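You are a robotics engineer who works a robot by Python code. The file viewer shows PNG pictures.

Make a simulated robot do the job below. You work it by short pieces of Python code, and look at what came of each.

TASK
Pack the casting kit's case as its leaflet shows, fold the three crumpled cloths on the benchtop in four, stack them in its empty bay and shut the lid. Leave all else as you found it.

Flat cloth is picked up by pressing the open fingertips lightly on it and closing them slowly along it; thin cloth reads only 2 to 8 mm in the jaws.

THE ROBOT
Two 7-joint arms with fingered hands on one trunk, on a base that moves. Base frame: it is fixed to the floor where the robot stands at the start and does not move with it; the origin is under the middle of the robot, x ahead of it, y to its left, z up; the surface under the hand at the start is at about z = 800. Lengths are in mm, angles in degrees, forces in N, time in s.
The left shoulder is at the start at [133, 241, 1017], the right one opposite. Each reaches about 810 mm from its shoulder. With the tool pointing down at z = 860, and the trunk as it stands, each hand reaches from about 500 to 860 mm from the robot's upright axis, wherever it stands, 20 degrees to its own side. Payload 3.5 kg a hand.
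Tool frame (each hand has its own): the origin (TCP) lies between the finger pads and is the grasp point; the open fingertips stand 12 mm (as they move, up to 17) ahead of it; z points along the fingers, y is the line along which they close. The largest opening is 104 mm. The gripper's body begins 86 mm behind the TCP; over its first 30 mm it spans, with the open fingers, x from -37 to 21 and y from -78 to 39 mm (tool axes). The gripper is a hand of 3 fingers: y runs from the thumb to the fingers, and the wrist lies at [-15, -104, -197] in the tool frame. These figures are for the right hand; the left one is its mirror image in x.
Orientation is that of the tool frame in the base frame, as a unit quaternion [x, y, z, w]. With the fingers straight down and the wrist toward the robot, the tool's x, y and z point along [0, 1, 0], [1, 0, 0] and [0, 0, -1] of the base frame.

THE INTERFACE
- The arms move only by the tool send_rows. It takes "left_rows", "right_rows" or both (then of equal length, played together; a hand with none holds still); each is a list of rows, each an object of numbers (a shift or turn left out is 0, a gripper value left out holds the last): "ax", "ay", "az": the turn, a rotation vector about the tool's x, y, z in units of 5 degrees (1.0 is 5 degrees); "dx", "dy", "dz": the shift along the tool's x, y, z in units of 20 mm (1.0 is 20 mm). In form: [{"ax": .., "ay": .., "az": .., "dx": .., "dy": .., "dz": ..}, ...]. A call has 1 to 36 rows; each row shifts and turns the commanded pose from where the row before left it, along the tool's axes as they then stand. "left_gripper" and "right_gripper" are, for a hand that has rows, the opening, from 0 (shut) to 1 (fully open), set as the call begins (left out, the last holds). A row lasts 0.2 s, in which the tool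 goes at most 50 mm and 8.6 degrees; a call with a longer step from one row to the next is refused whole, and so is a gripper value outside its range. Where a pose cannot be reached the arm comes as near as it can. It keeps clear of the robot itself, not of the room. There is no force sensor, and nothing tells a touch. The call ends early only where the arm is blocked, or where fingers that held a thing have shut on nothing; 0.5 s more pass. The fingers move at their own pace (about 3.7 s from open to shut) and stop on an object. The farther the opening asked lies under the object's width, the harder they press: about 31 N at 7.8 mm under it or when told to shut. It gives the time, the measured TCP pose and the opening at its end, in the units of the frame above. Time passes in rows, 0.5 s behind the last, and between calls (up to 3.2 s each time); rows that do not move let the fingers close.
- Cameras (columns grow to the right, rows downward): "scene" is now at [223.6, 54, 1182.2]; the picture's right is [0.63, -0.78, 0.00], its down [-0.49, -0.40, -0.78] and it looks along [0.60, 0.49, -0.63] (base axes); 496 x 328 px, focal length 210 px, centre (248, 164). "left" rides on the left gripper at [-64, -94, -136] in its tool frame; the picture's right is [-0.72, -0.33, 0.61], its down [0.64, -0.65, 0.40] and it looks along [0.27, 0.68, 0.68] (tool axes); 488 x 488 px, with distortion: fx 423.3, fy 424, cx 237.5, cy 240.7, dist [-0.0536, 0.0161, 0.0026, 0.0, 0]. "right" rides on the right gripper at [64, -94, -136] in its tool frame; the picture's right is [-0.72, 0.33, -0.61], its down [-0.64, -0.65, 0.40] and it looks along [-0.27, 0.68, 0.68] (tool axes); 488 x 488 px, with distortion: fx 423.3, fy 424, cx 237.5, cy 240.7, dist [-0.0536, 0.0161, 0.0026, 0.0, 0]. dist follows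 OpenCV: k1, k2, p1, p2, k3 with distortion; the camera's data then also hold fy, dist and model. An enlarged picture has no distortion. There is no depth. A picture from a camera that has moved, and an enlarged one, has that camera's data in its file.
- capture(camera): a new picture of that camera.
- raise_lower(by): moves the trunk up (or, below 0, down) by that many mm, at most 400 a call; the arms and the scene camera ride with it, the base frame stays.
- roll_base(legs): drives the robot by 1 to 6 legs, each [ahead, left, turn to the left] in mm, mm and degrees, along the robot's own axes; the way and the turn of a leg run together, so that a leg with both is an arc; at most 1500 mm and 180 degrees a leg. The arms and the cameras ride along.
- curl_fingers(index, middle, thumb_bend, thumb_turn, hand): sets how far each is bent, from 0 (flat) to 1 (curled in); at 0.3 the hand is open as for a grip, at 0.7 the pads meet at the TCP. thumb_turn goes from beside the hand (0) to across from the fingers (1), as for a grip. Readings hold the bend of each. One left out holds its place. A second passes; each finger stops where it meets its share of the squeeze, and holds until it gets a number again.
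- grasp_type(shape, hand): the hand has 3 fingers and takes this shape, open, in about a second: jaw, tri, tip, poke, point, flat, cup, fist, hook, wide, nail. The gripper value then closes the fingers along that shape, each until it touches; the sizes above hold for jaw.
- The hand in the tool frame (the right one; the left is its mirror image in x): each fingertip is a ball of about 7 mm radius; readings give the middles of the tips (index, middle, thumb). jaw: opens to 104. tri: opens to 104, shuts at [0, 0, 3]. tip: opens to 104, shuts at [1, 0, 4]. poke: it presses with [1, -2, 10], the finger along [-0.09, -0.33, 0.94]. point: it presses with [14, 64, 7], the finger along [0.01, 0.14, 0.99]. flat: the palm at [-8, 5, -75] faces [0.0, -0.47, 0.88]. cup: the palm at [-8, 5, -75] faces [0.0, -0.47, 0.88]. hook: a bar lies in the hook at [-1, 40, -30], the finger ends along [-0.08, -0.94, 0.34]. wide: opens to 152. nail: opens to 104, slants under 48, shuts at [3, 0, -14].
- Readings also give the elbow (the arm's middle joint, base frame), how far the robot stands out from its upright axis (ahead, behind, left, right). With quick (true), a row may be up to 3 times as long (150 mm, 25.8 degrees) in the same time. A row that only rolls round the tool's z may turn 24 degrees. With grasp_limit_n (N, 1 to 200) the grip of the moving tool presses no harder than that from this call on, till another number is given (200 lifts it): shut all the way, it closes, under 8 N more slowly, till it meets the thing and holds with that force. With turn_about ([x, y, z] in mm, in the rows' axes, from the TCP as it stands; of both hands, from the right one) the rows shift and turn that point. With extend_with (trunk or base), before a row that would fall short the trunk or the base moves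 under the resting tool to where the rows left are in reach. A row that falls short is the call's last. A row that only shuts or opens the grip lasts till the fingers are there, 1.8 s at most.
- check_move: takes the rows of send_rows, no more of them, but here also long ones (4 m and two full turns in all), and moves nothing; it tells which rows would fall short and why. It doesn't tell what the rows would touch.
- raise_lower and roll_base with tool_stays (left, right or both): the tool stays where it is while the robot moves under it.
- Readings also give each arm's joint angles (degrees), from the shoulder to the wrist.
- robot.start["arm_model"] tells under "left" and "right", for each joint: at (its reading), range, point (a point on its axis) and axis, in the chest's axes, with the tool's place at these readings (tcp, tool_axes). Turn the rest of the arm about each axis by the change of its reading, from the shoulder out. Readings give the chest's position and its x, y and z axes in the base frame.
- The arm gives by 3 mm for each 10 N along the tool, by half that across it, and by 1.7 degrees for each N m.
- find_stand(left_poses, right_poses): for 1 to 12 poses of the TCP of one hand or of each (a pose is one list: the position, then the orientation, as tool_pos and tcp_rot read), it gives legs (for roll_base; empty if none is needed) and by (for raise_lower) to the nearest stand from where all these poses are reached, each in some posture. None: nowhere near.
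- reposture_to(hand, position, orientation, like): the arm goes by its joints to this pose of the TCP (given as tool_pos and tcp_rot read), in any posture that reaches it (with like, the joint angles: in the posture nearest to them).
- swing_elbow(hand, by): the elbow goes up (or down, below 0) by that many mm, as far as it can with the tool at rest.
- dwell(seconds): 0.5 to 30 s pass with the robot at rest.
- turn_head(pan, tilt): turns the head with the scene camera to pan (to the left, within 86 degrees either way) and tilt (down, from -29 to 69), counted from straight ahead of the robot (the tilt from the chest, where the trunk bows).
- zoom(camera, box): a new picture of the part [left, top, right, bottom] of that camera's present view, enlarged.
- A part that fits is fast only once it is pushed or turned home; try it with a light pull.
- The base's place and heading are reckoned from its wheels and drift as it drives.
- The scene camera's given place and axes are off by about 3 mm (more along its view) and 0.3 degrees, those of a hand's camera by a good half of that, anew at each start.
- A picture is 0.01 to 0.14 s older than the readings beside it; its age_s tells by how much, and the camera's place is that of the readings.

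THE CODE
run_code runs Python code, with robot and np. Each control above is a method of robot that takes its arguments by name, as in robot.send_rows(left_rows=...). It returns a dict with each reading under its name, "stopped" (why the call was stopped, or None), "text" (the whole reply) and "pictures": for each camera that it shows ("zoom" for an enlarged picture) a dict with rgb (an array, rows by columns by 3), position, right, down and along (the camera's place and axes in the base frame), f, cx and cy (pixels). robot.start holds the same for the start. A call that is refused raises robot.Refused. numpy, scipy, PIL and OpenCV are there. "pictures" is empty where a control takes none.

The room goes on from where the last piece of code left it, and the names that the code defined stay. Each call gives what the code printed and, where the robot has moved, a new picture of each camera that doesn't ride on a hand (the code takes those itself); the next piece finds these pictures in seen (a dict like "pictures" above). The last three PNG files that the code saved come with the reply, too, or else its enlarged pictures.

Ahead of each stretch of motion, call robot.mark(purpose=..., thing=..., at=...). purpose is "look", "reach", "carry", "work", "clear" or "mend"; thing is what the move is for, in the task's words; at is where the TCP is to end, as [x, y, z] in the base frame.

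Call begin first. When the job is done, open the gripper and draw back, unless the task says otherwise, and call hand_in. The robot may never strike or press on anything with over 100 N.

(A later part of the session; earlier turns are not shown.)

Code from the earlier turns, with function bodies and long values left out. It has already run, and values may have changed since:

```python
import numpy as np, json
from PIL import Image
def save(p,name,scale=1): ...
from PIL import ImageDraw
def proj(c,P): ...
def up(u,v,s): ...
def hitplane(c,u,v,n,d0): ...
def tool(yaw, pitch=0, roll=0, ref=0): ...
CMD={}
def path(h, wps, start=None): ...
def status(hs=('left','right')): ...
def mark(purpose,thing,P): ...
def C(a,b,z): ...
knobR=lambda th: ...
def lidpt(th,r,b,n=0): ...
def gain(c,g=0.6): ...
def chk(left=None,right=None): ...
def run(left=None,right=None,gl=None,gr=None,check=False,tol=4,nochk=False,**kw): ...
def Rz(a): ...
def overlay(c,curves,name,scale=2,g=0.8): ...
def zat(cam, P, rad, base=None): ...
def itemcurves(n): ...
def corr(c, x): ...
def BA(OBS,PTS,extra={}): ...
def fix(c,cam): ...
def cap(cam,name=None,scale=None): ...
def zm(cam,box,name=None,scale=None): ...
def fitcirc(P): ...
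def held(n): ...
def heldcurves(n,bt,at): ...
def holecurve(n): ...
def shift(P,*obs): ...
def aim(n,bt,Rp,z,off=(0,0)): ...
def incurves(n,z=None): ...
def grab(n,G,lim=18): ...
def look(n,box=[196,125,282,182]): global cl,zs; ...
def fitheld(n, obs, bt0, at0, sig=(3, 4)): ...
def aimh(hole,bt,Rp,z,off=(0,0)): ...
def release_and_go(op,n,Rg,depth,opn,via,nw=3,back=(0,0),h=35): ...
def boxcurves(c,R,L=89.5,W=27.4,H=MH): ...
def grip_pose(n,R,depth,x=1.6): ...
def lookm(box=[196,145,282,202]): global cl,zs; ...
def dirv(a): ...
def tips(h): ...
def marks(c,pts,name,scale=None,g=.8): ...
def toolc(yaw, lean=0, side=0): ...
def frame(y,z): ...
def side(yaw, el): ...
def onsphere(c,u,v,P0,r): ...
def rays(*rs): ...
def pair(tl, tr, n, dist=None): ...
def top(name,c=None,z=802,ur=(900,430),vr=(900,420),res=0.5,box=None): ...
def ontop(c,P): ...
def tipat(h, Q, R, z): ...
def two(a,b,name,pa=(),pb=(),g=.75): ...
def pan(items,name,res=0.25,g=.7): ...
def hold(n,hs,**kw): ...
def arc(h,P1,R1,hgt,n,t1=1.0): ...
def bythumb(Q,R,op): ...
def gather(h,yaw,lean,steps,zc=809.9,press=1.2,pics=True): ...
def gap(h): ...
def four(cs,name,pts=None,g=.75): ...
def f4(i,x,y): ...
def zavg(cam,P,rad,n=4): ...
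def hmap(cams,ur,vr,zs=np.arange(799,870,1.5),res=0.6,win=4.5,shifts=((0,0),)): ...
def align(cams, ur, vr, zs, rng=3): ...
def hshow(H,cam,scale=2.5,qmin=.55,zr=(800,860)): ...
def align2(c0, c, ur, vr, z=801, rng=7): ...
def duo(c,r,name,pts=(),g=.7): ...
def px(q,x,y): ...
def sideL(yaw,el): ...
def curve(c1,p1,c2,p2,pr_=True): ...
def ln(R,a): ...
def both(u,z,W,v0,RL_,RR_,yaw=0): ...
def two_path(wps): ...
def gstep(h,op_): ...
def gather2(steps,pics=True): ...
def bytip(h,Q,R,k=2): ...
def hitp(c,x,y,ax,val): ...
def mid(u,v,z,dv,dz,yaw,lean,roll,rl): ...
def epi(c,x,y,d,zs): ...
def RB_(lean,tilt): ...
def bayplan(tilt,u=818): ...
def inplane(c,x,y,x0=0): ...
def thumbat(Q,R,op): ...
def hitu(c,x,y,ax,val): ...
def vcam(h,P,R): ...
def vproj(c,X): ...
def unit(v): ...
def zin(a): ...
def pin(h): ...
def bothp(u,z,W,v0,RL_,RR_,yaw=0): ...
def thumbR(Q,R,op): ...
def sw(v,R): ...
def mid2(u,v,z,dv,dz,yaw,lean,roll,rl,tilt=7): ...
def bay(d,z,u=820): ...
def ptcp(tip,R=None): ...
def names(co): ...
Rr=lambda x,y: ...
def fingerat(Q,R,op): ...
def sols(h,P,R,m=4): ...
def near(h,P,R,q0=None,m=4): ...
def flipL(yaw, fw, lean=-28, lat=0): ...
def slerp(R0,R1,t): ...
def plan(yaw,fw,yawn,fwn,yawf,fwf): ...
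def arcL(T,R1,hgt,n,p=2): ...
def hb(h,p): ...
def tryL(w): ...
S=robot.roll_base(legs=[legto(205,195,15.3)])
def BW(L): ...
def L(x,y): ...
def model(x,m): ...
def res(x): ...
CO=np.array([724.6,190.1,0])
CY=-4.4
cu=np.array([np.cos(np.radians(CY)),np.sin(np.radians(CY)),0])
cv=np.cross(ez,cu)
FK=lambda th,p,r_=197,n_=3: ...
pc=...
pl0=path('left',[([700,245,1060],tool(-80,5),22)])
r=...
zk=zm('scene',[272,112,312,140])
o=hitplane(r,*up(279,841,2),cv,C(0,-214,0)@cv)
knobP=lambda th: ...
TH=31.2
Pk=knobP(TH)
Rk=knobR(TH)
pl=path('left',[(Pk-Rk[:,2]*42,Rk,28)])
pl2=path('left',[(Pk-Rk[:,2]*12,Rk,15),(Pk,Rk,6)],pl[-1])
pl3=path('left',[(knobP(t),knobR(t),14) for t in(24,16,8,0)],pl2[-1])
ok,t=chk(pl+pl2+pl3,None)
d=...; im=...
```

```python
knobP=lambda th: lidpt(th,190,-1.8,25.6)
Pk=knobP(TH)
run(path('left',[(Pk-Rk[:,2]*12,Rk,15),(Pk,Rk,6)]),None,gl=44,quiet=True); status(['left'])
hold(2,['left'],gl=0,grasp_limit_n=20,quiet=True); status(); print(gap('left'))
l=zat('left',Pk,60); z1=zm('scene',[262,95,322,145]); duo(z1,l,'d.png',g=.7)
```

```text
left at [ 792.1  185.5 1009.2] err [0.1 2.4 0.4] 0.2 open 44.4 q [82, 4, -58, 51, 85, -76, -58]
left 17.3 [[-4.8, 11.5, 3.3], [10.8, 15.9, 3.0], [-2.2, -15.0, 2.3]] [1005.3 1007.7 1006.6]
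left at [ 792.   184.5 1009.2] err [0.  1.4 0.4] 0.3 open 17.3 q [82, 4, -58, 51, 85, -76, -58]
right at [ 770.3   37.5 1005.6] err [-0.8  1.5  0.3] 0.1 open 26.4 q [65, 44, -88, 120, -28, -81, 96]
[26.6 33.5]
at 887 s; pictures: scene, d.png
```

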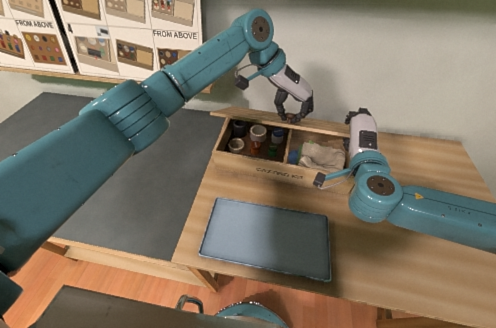

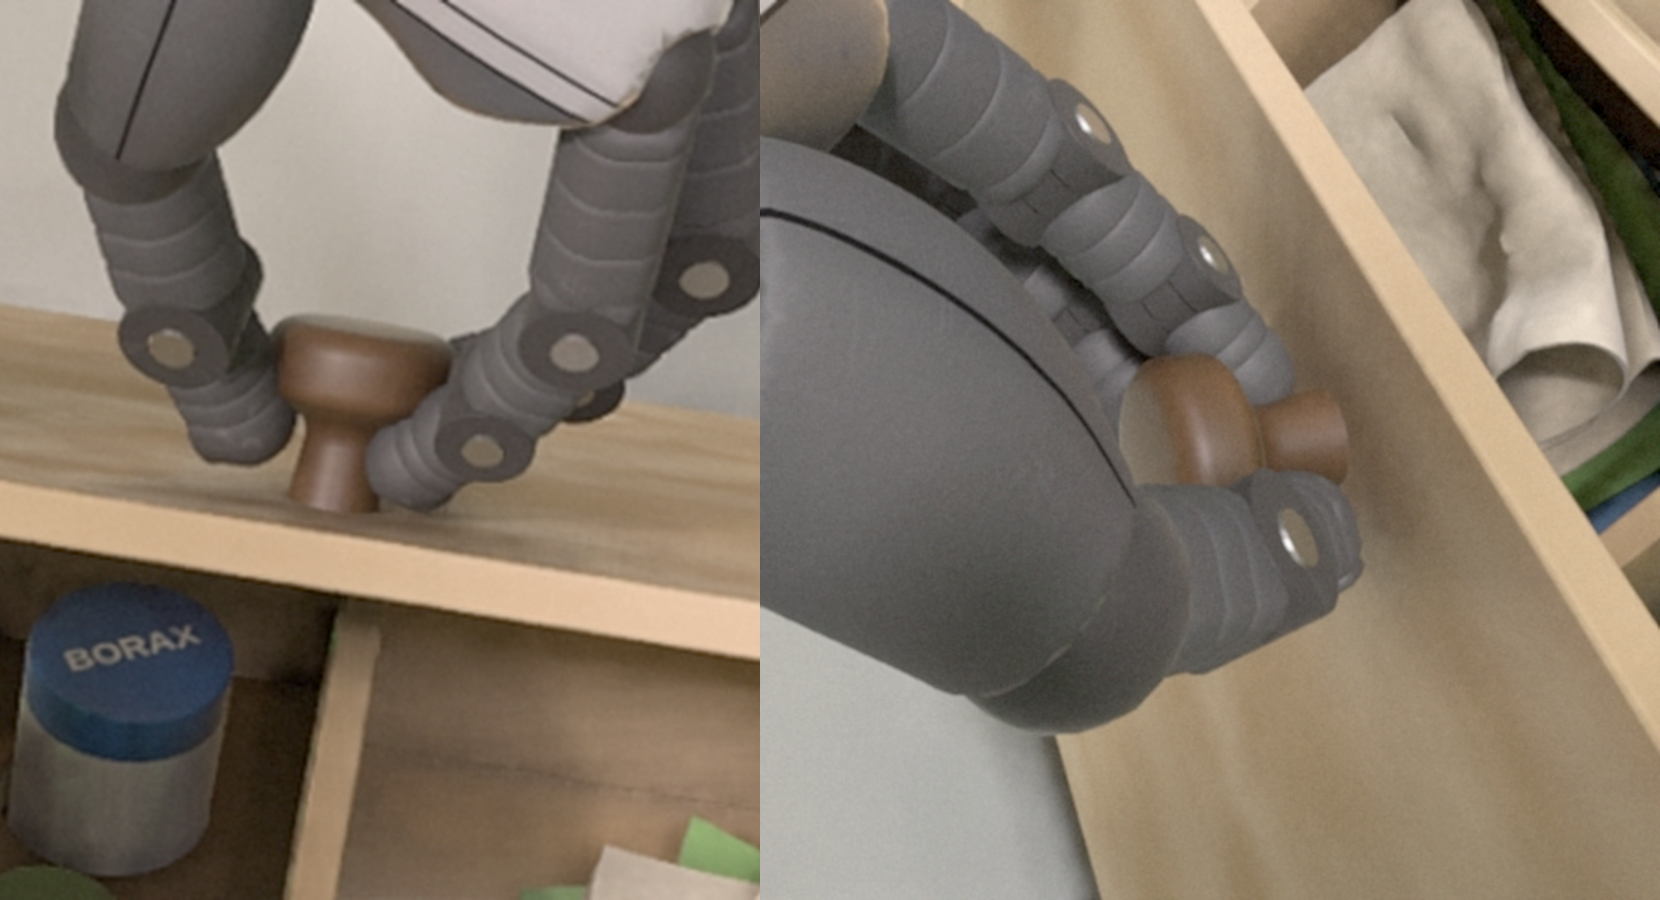

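```python
pr=path('right',[(lidpt(34,240,-153,7),tool(0,48,ref=CY),15),([690,-20,1035],tool(8,32),30),([620,-130,1010],tool(20,12),30)])
pl=[CMD['left']]*4+path('left',[(knobP(t),knobR(t),sp) for t,sp in((28,6),(20,14),(12,14),(5,12),(1.5,6),(-0.3,3))])
ok,t=chk(pl,pr); print(len(pl),len(pr),t)
if ok:
    mark('work',"case's lid",pl[-1][0])
    run(pl,pr,quiet=True,grasp_limit_n=20); status(); print(gap('left'))
    z1=zm('scene',[205,105,375,215]); save(gain(z1,.8),'s.png',3)
    l=cap('left'); r=cap('right'); two(l,r,'lr.png',g=.7)
```

```text
17 11 17 rows: every row is in reach
left at [751.3 187.5 912.6] err [ 0.   1.2 -0.5] 0.9 open 16.6 q [61, 22, -68, 92, 53, -48, -43]
right at [ 619.  -128.5 1010.5] err [-1.   1.5  0.5] 0.2 open 28.3 q [77, 96, -80, 137, 54, -40, 36]
[25.3 32.9]
at 892 s; pictures: scene, s.png, lr.png
```

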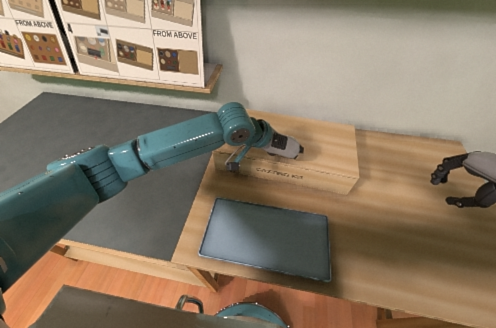

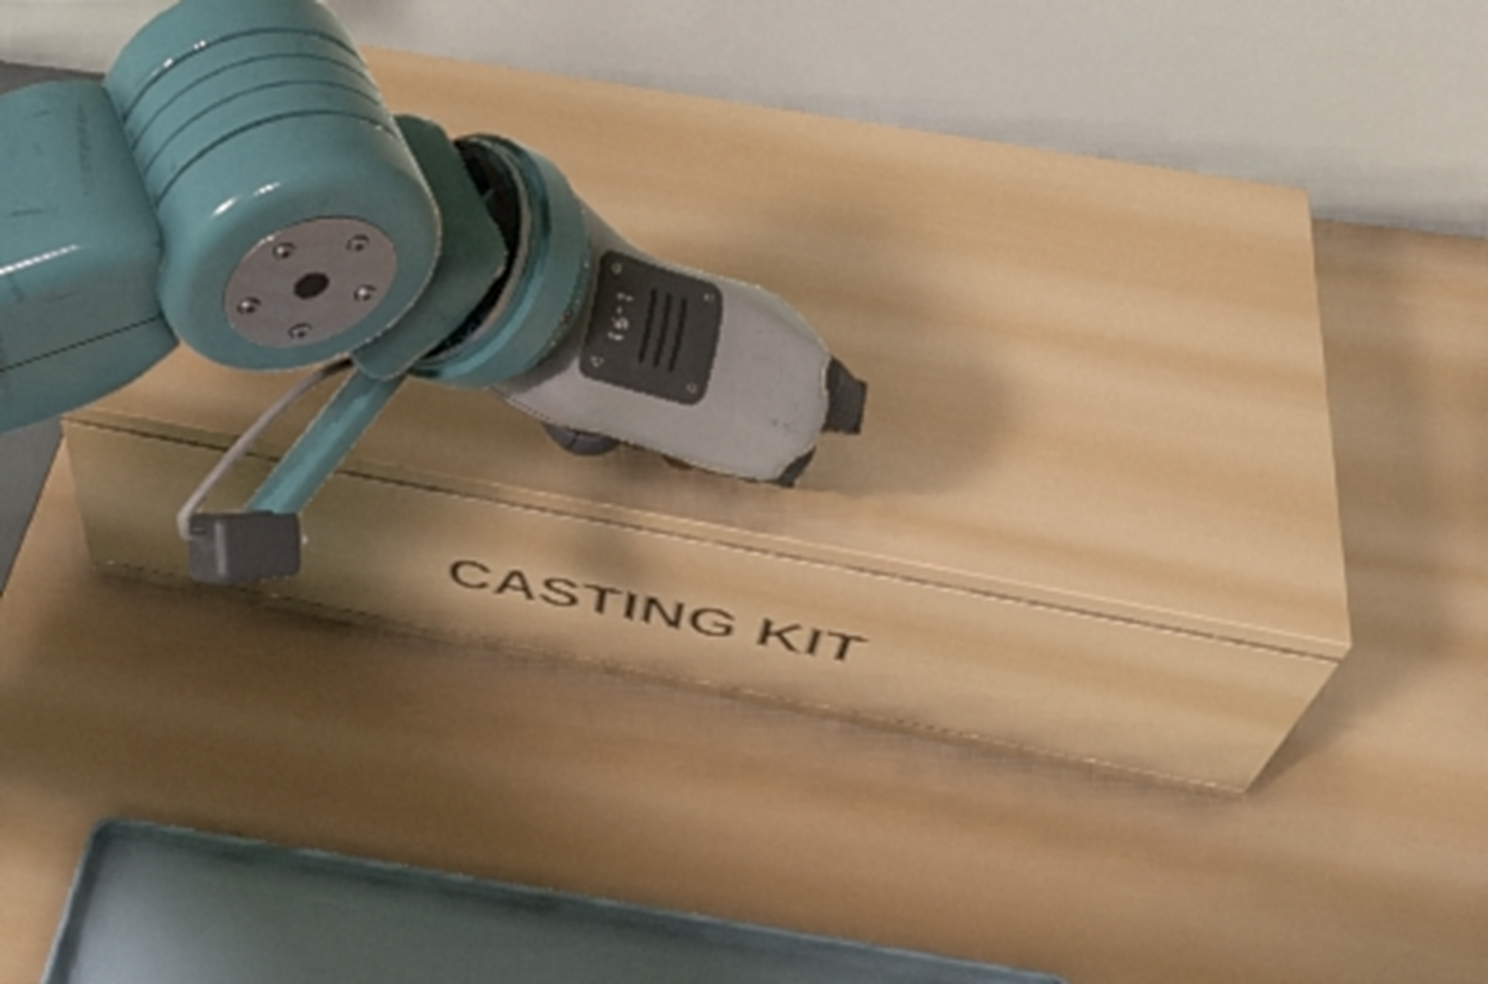

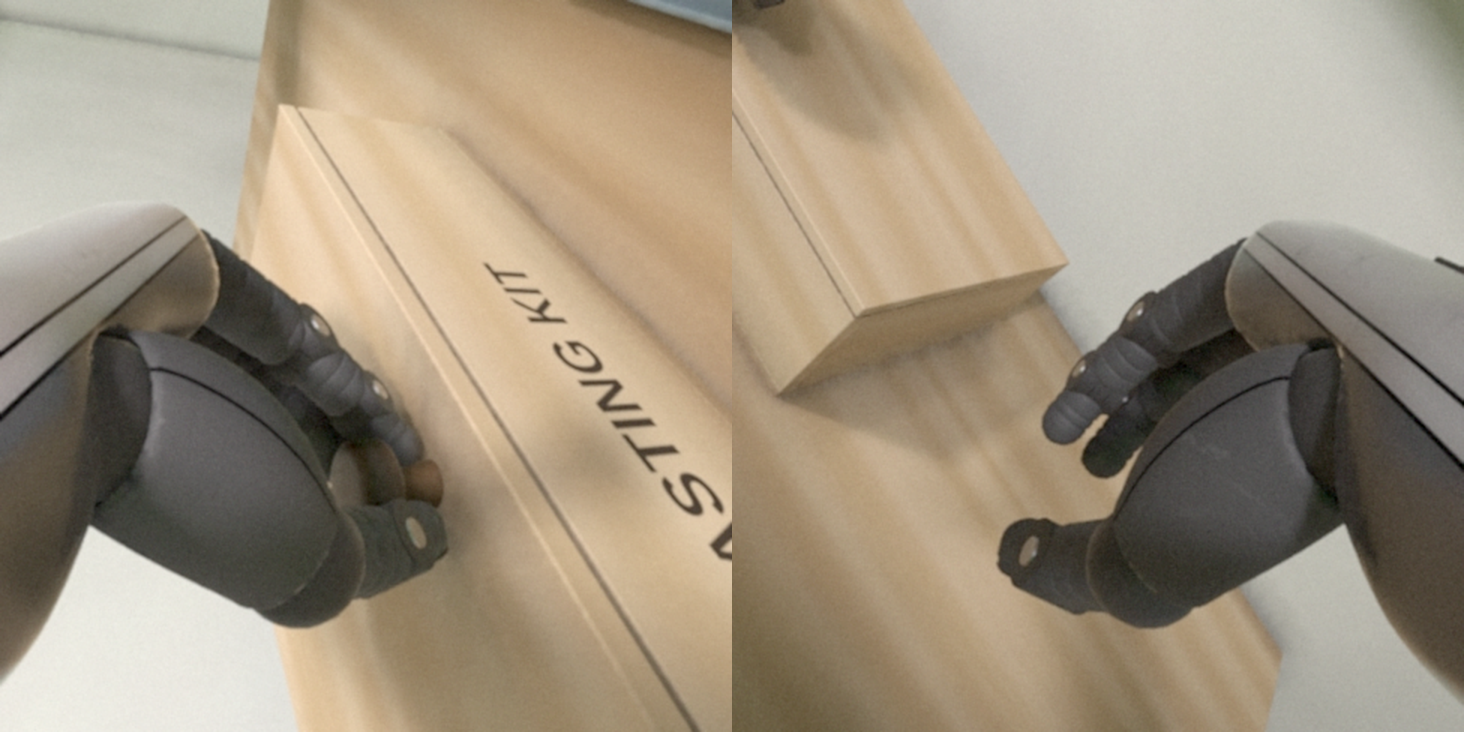

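```python
P,R=CMD['left']
pl=[CMD['left']]*5+path('left',[(P-R[:,2]*45,R,15),([670,280,1005],tool(-72,15),32),([590,420,1010],tool(-50,5),38)])
pr=[CMD['right']]*len(pl)
ok,t=chk(pl,pr); print(len(pl),t)
if ok:
    mark('clear',"lid's knob",pl[-1][0])
    run(pl,pr,gl=104,gr=104,quiet=True); status()
    sc=cap('scene','s.png')
    z1=zm('scene',[205,105,375,215]); save(gain(z1,.8),'z.png',3)
    l=cap('left'); r=cap('right'); two(l,r,'lr.png',g=.7)
```

```text
17 17 rows: every row is in reach
left at [ 588.7  421.4 1010.2] err [-1.3  1.4  0.2] 0.3 open 98.9 q [46, 73, -39, 138, 73, -61, 9]
right at [ 618.5 -128.4 1010.4] err [-1.5  1.6  0.4] 0.2 open 96.7 q [77, 96, -80, 137, 54, -40, 36]
at 901 s; pictures: scene, s.png, z.png, lr.png
```

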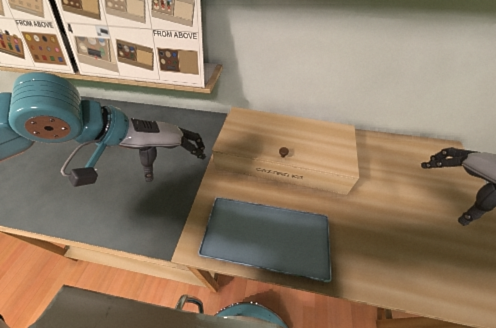

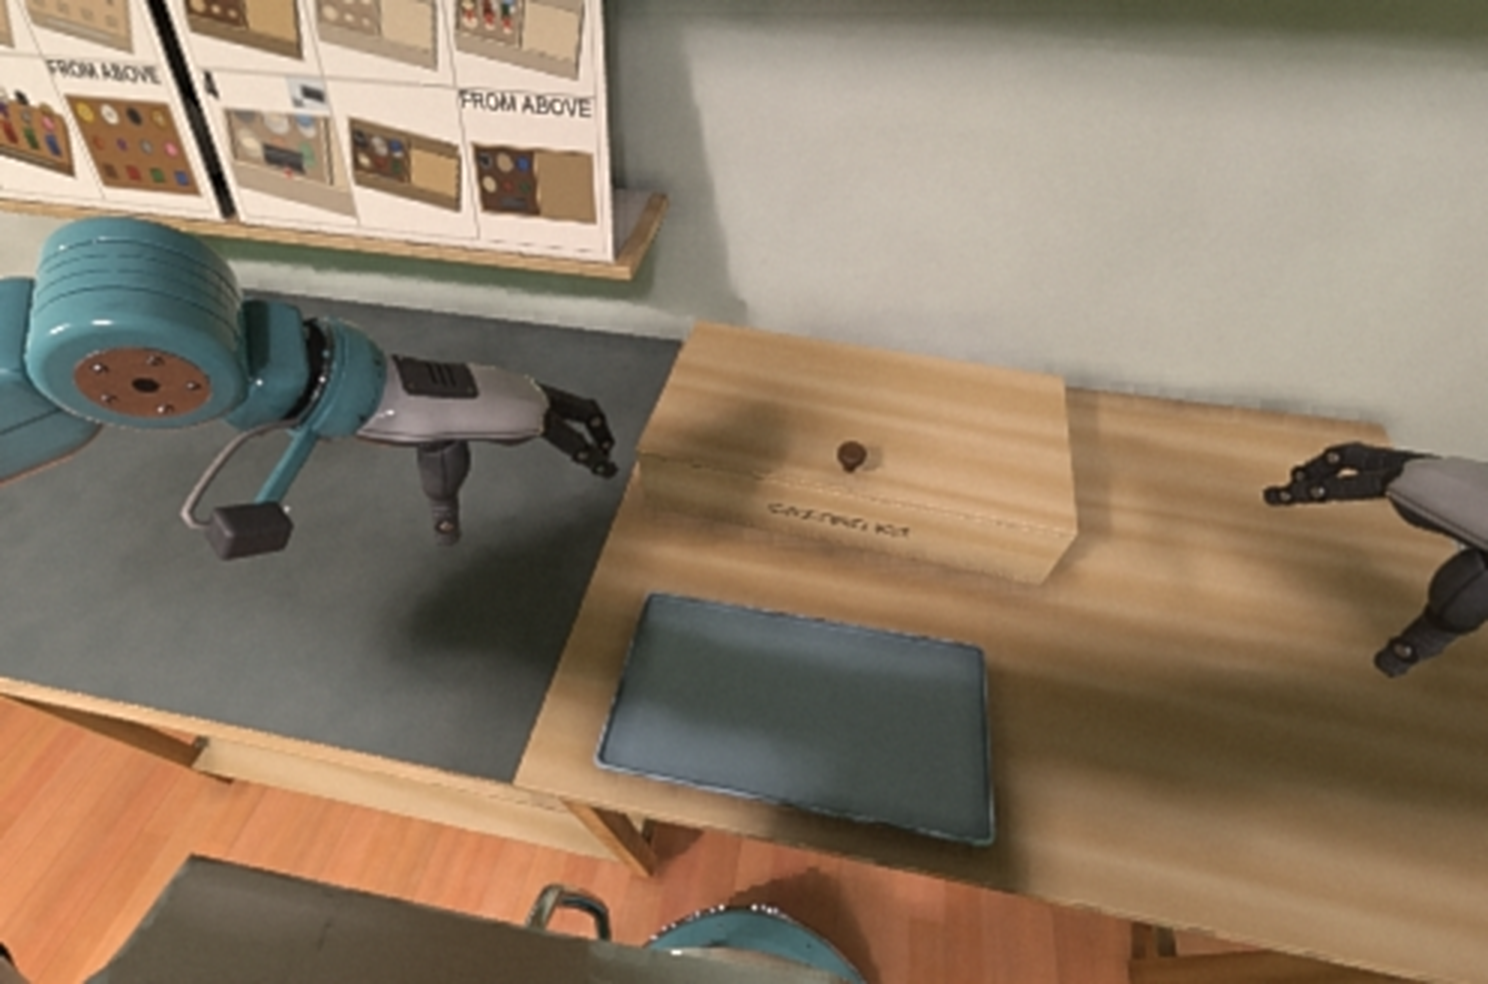

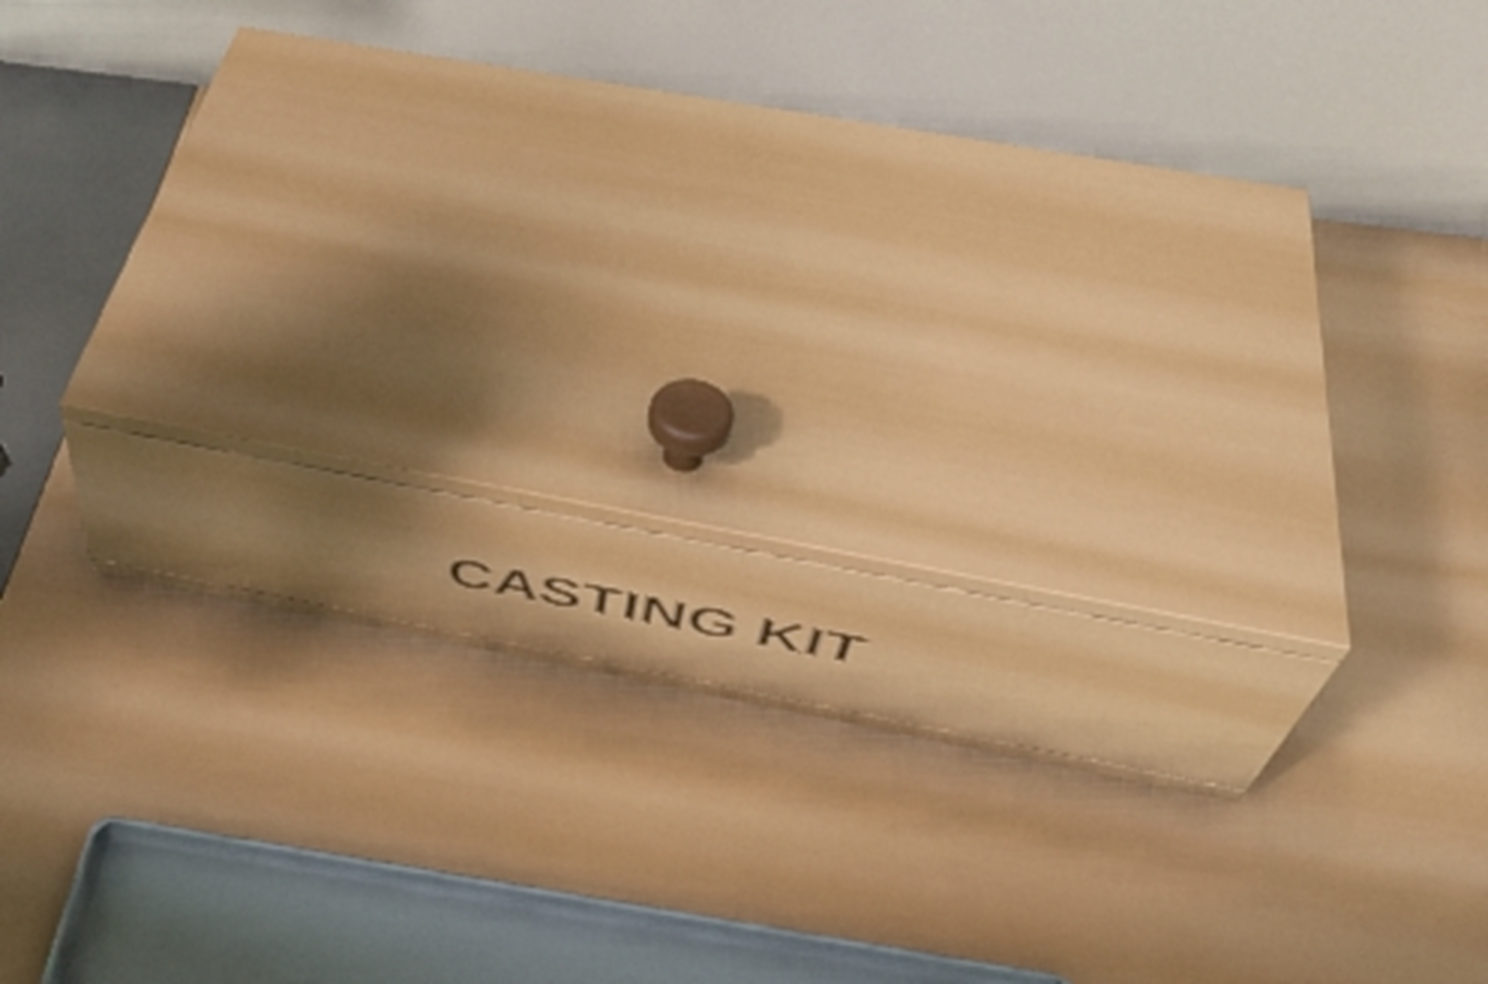

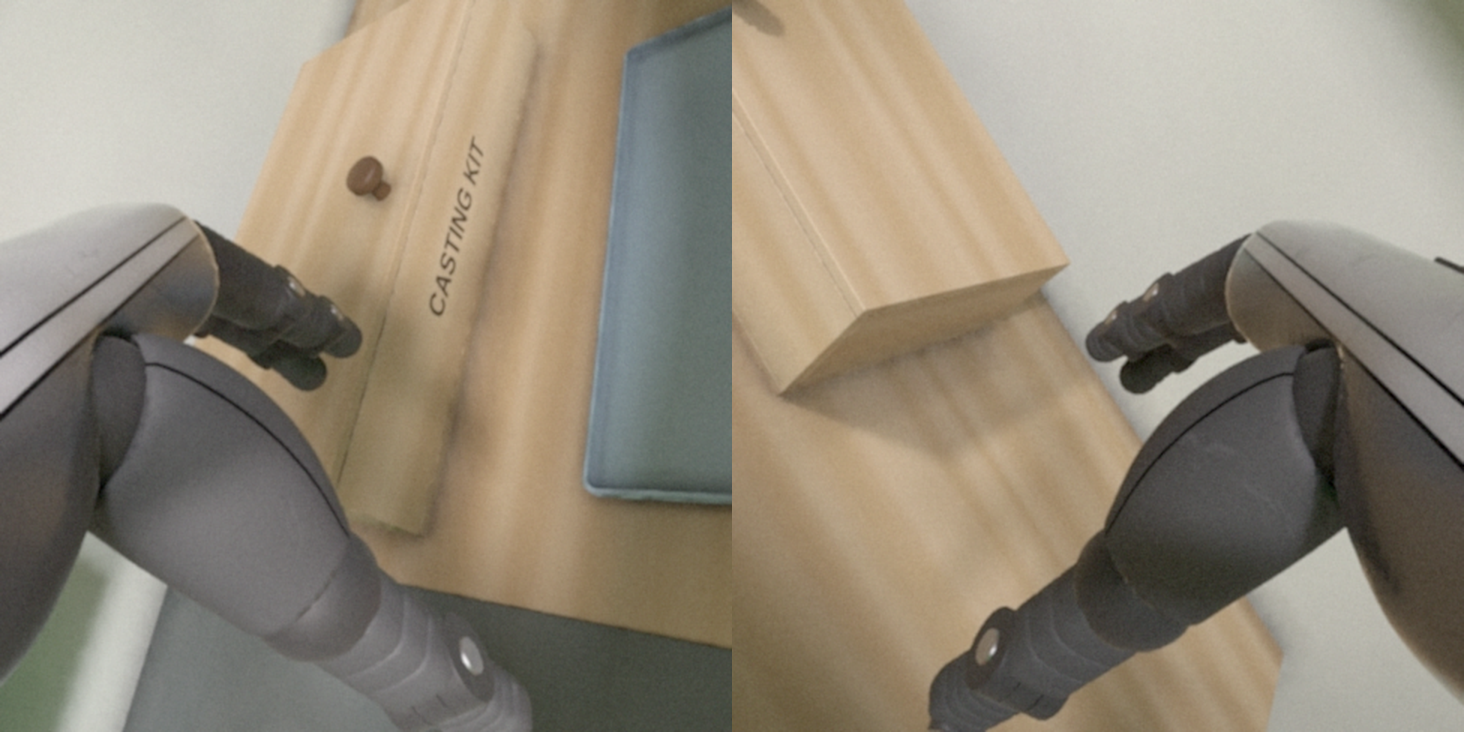

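Request:
hand_in()

```text
Handed in.
```

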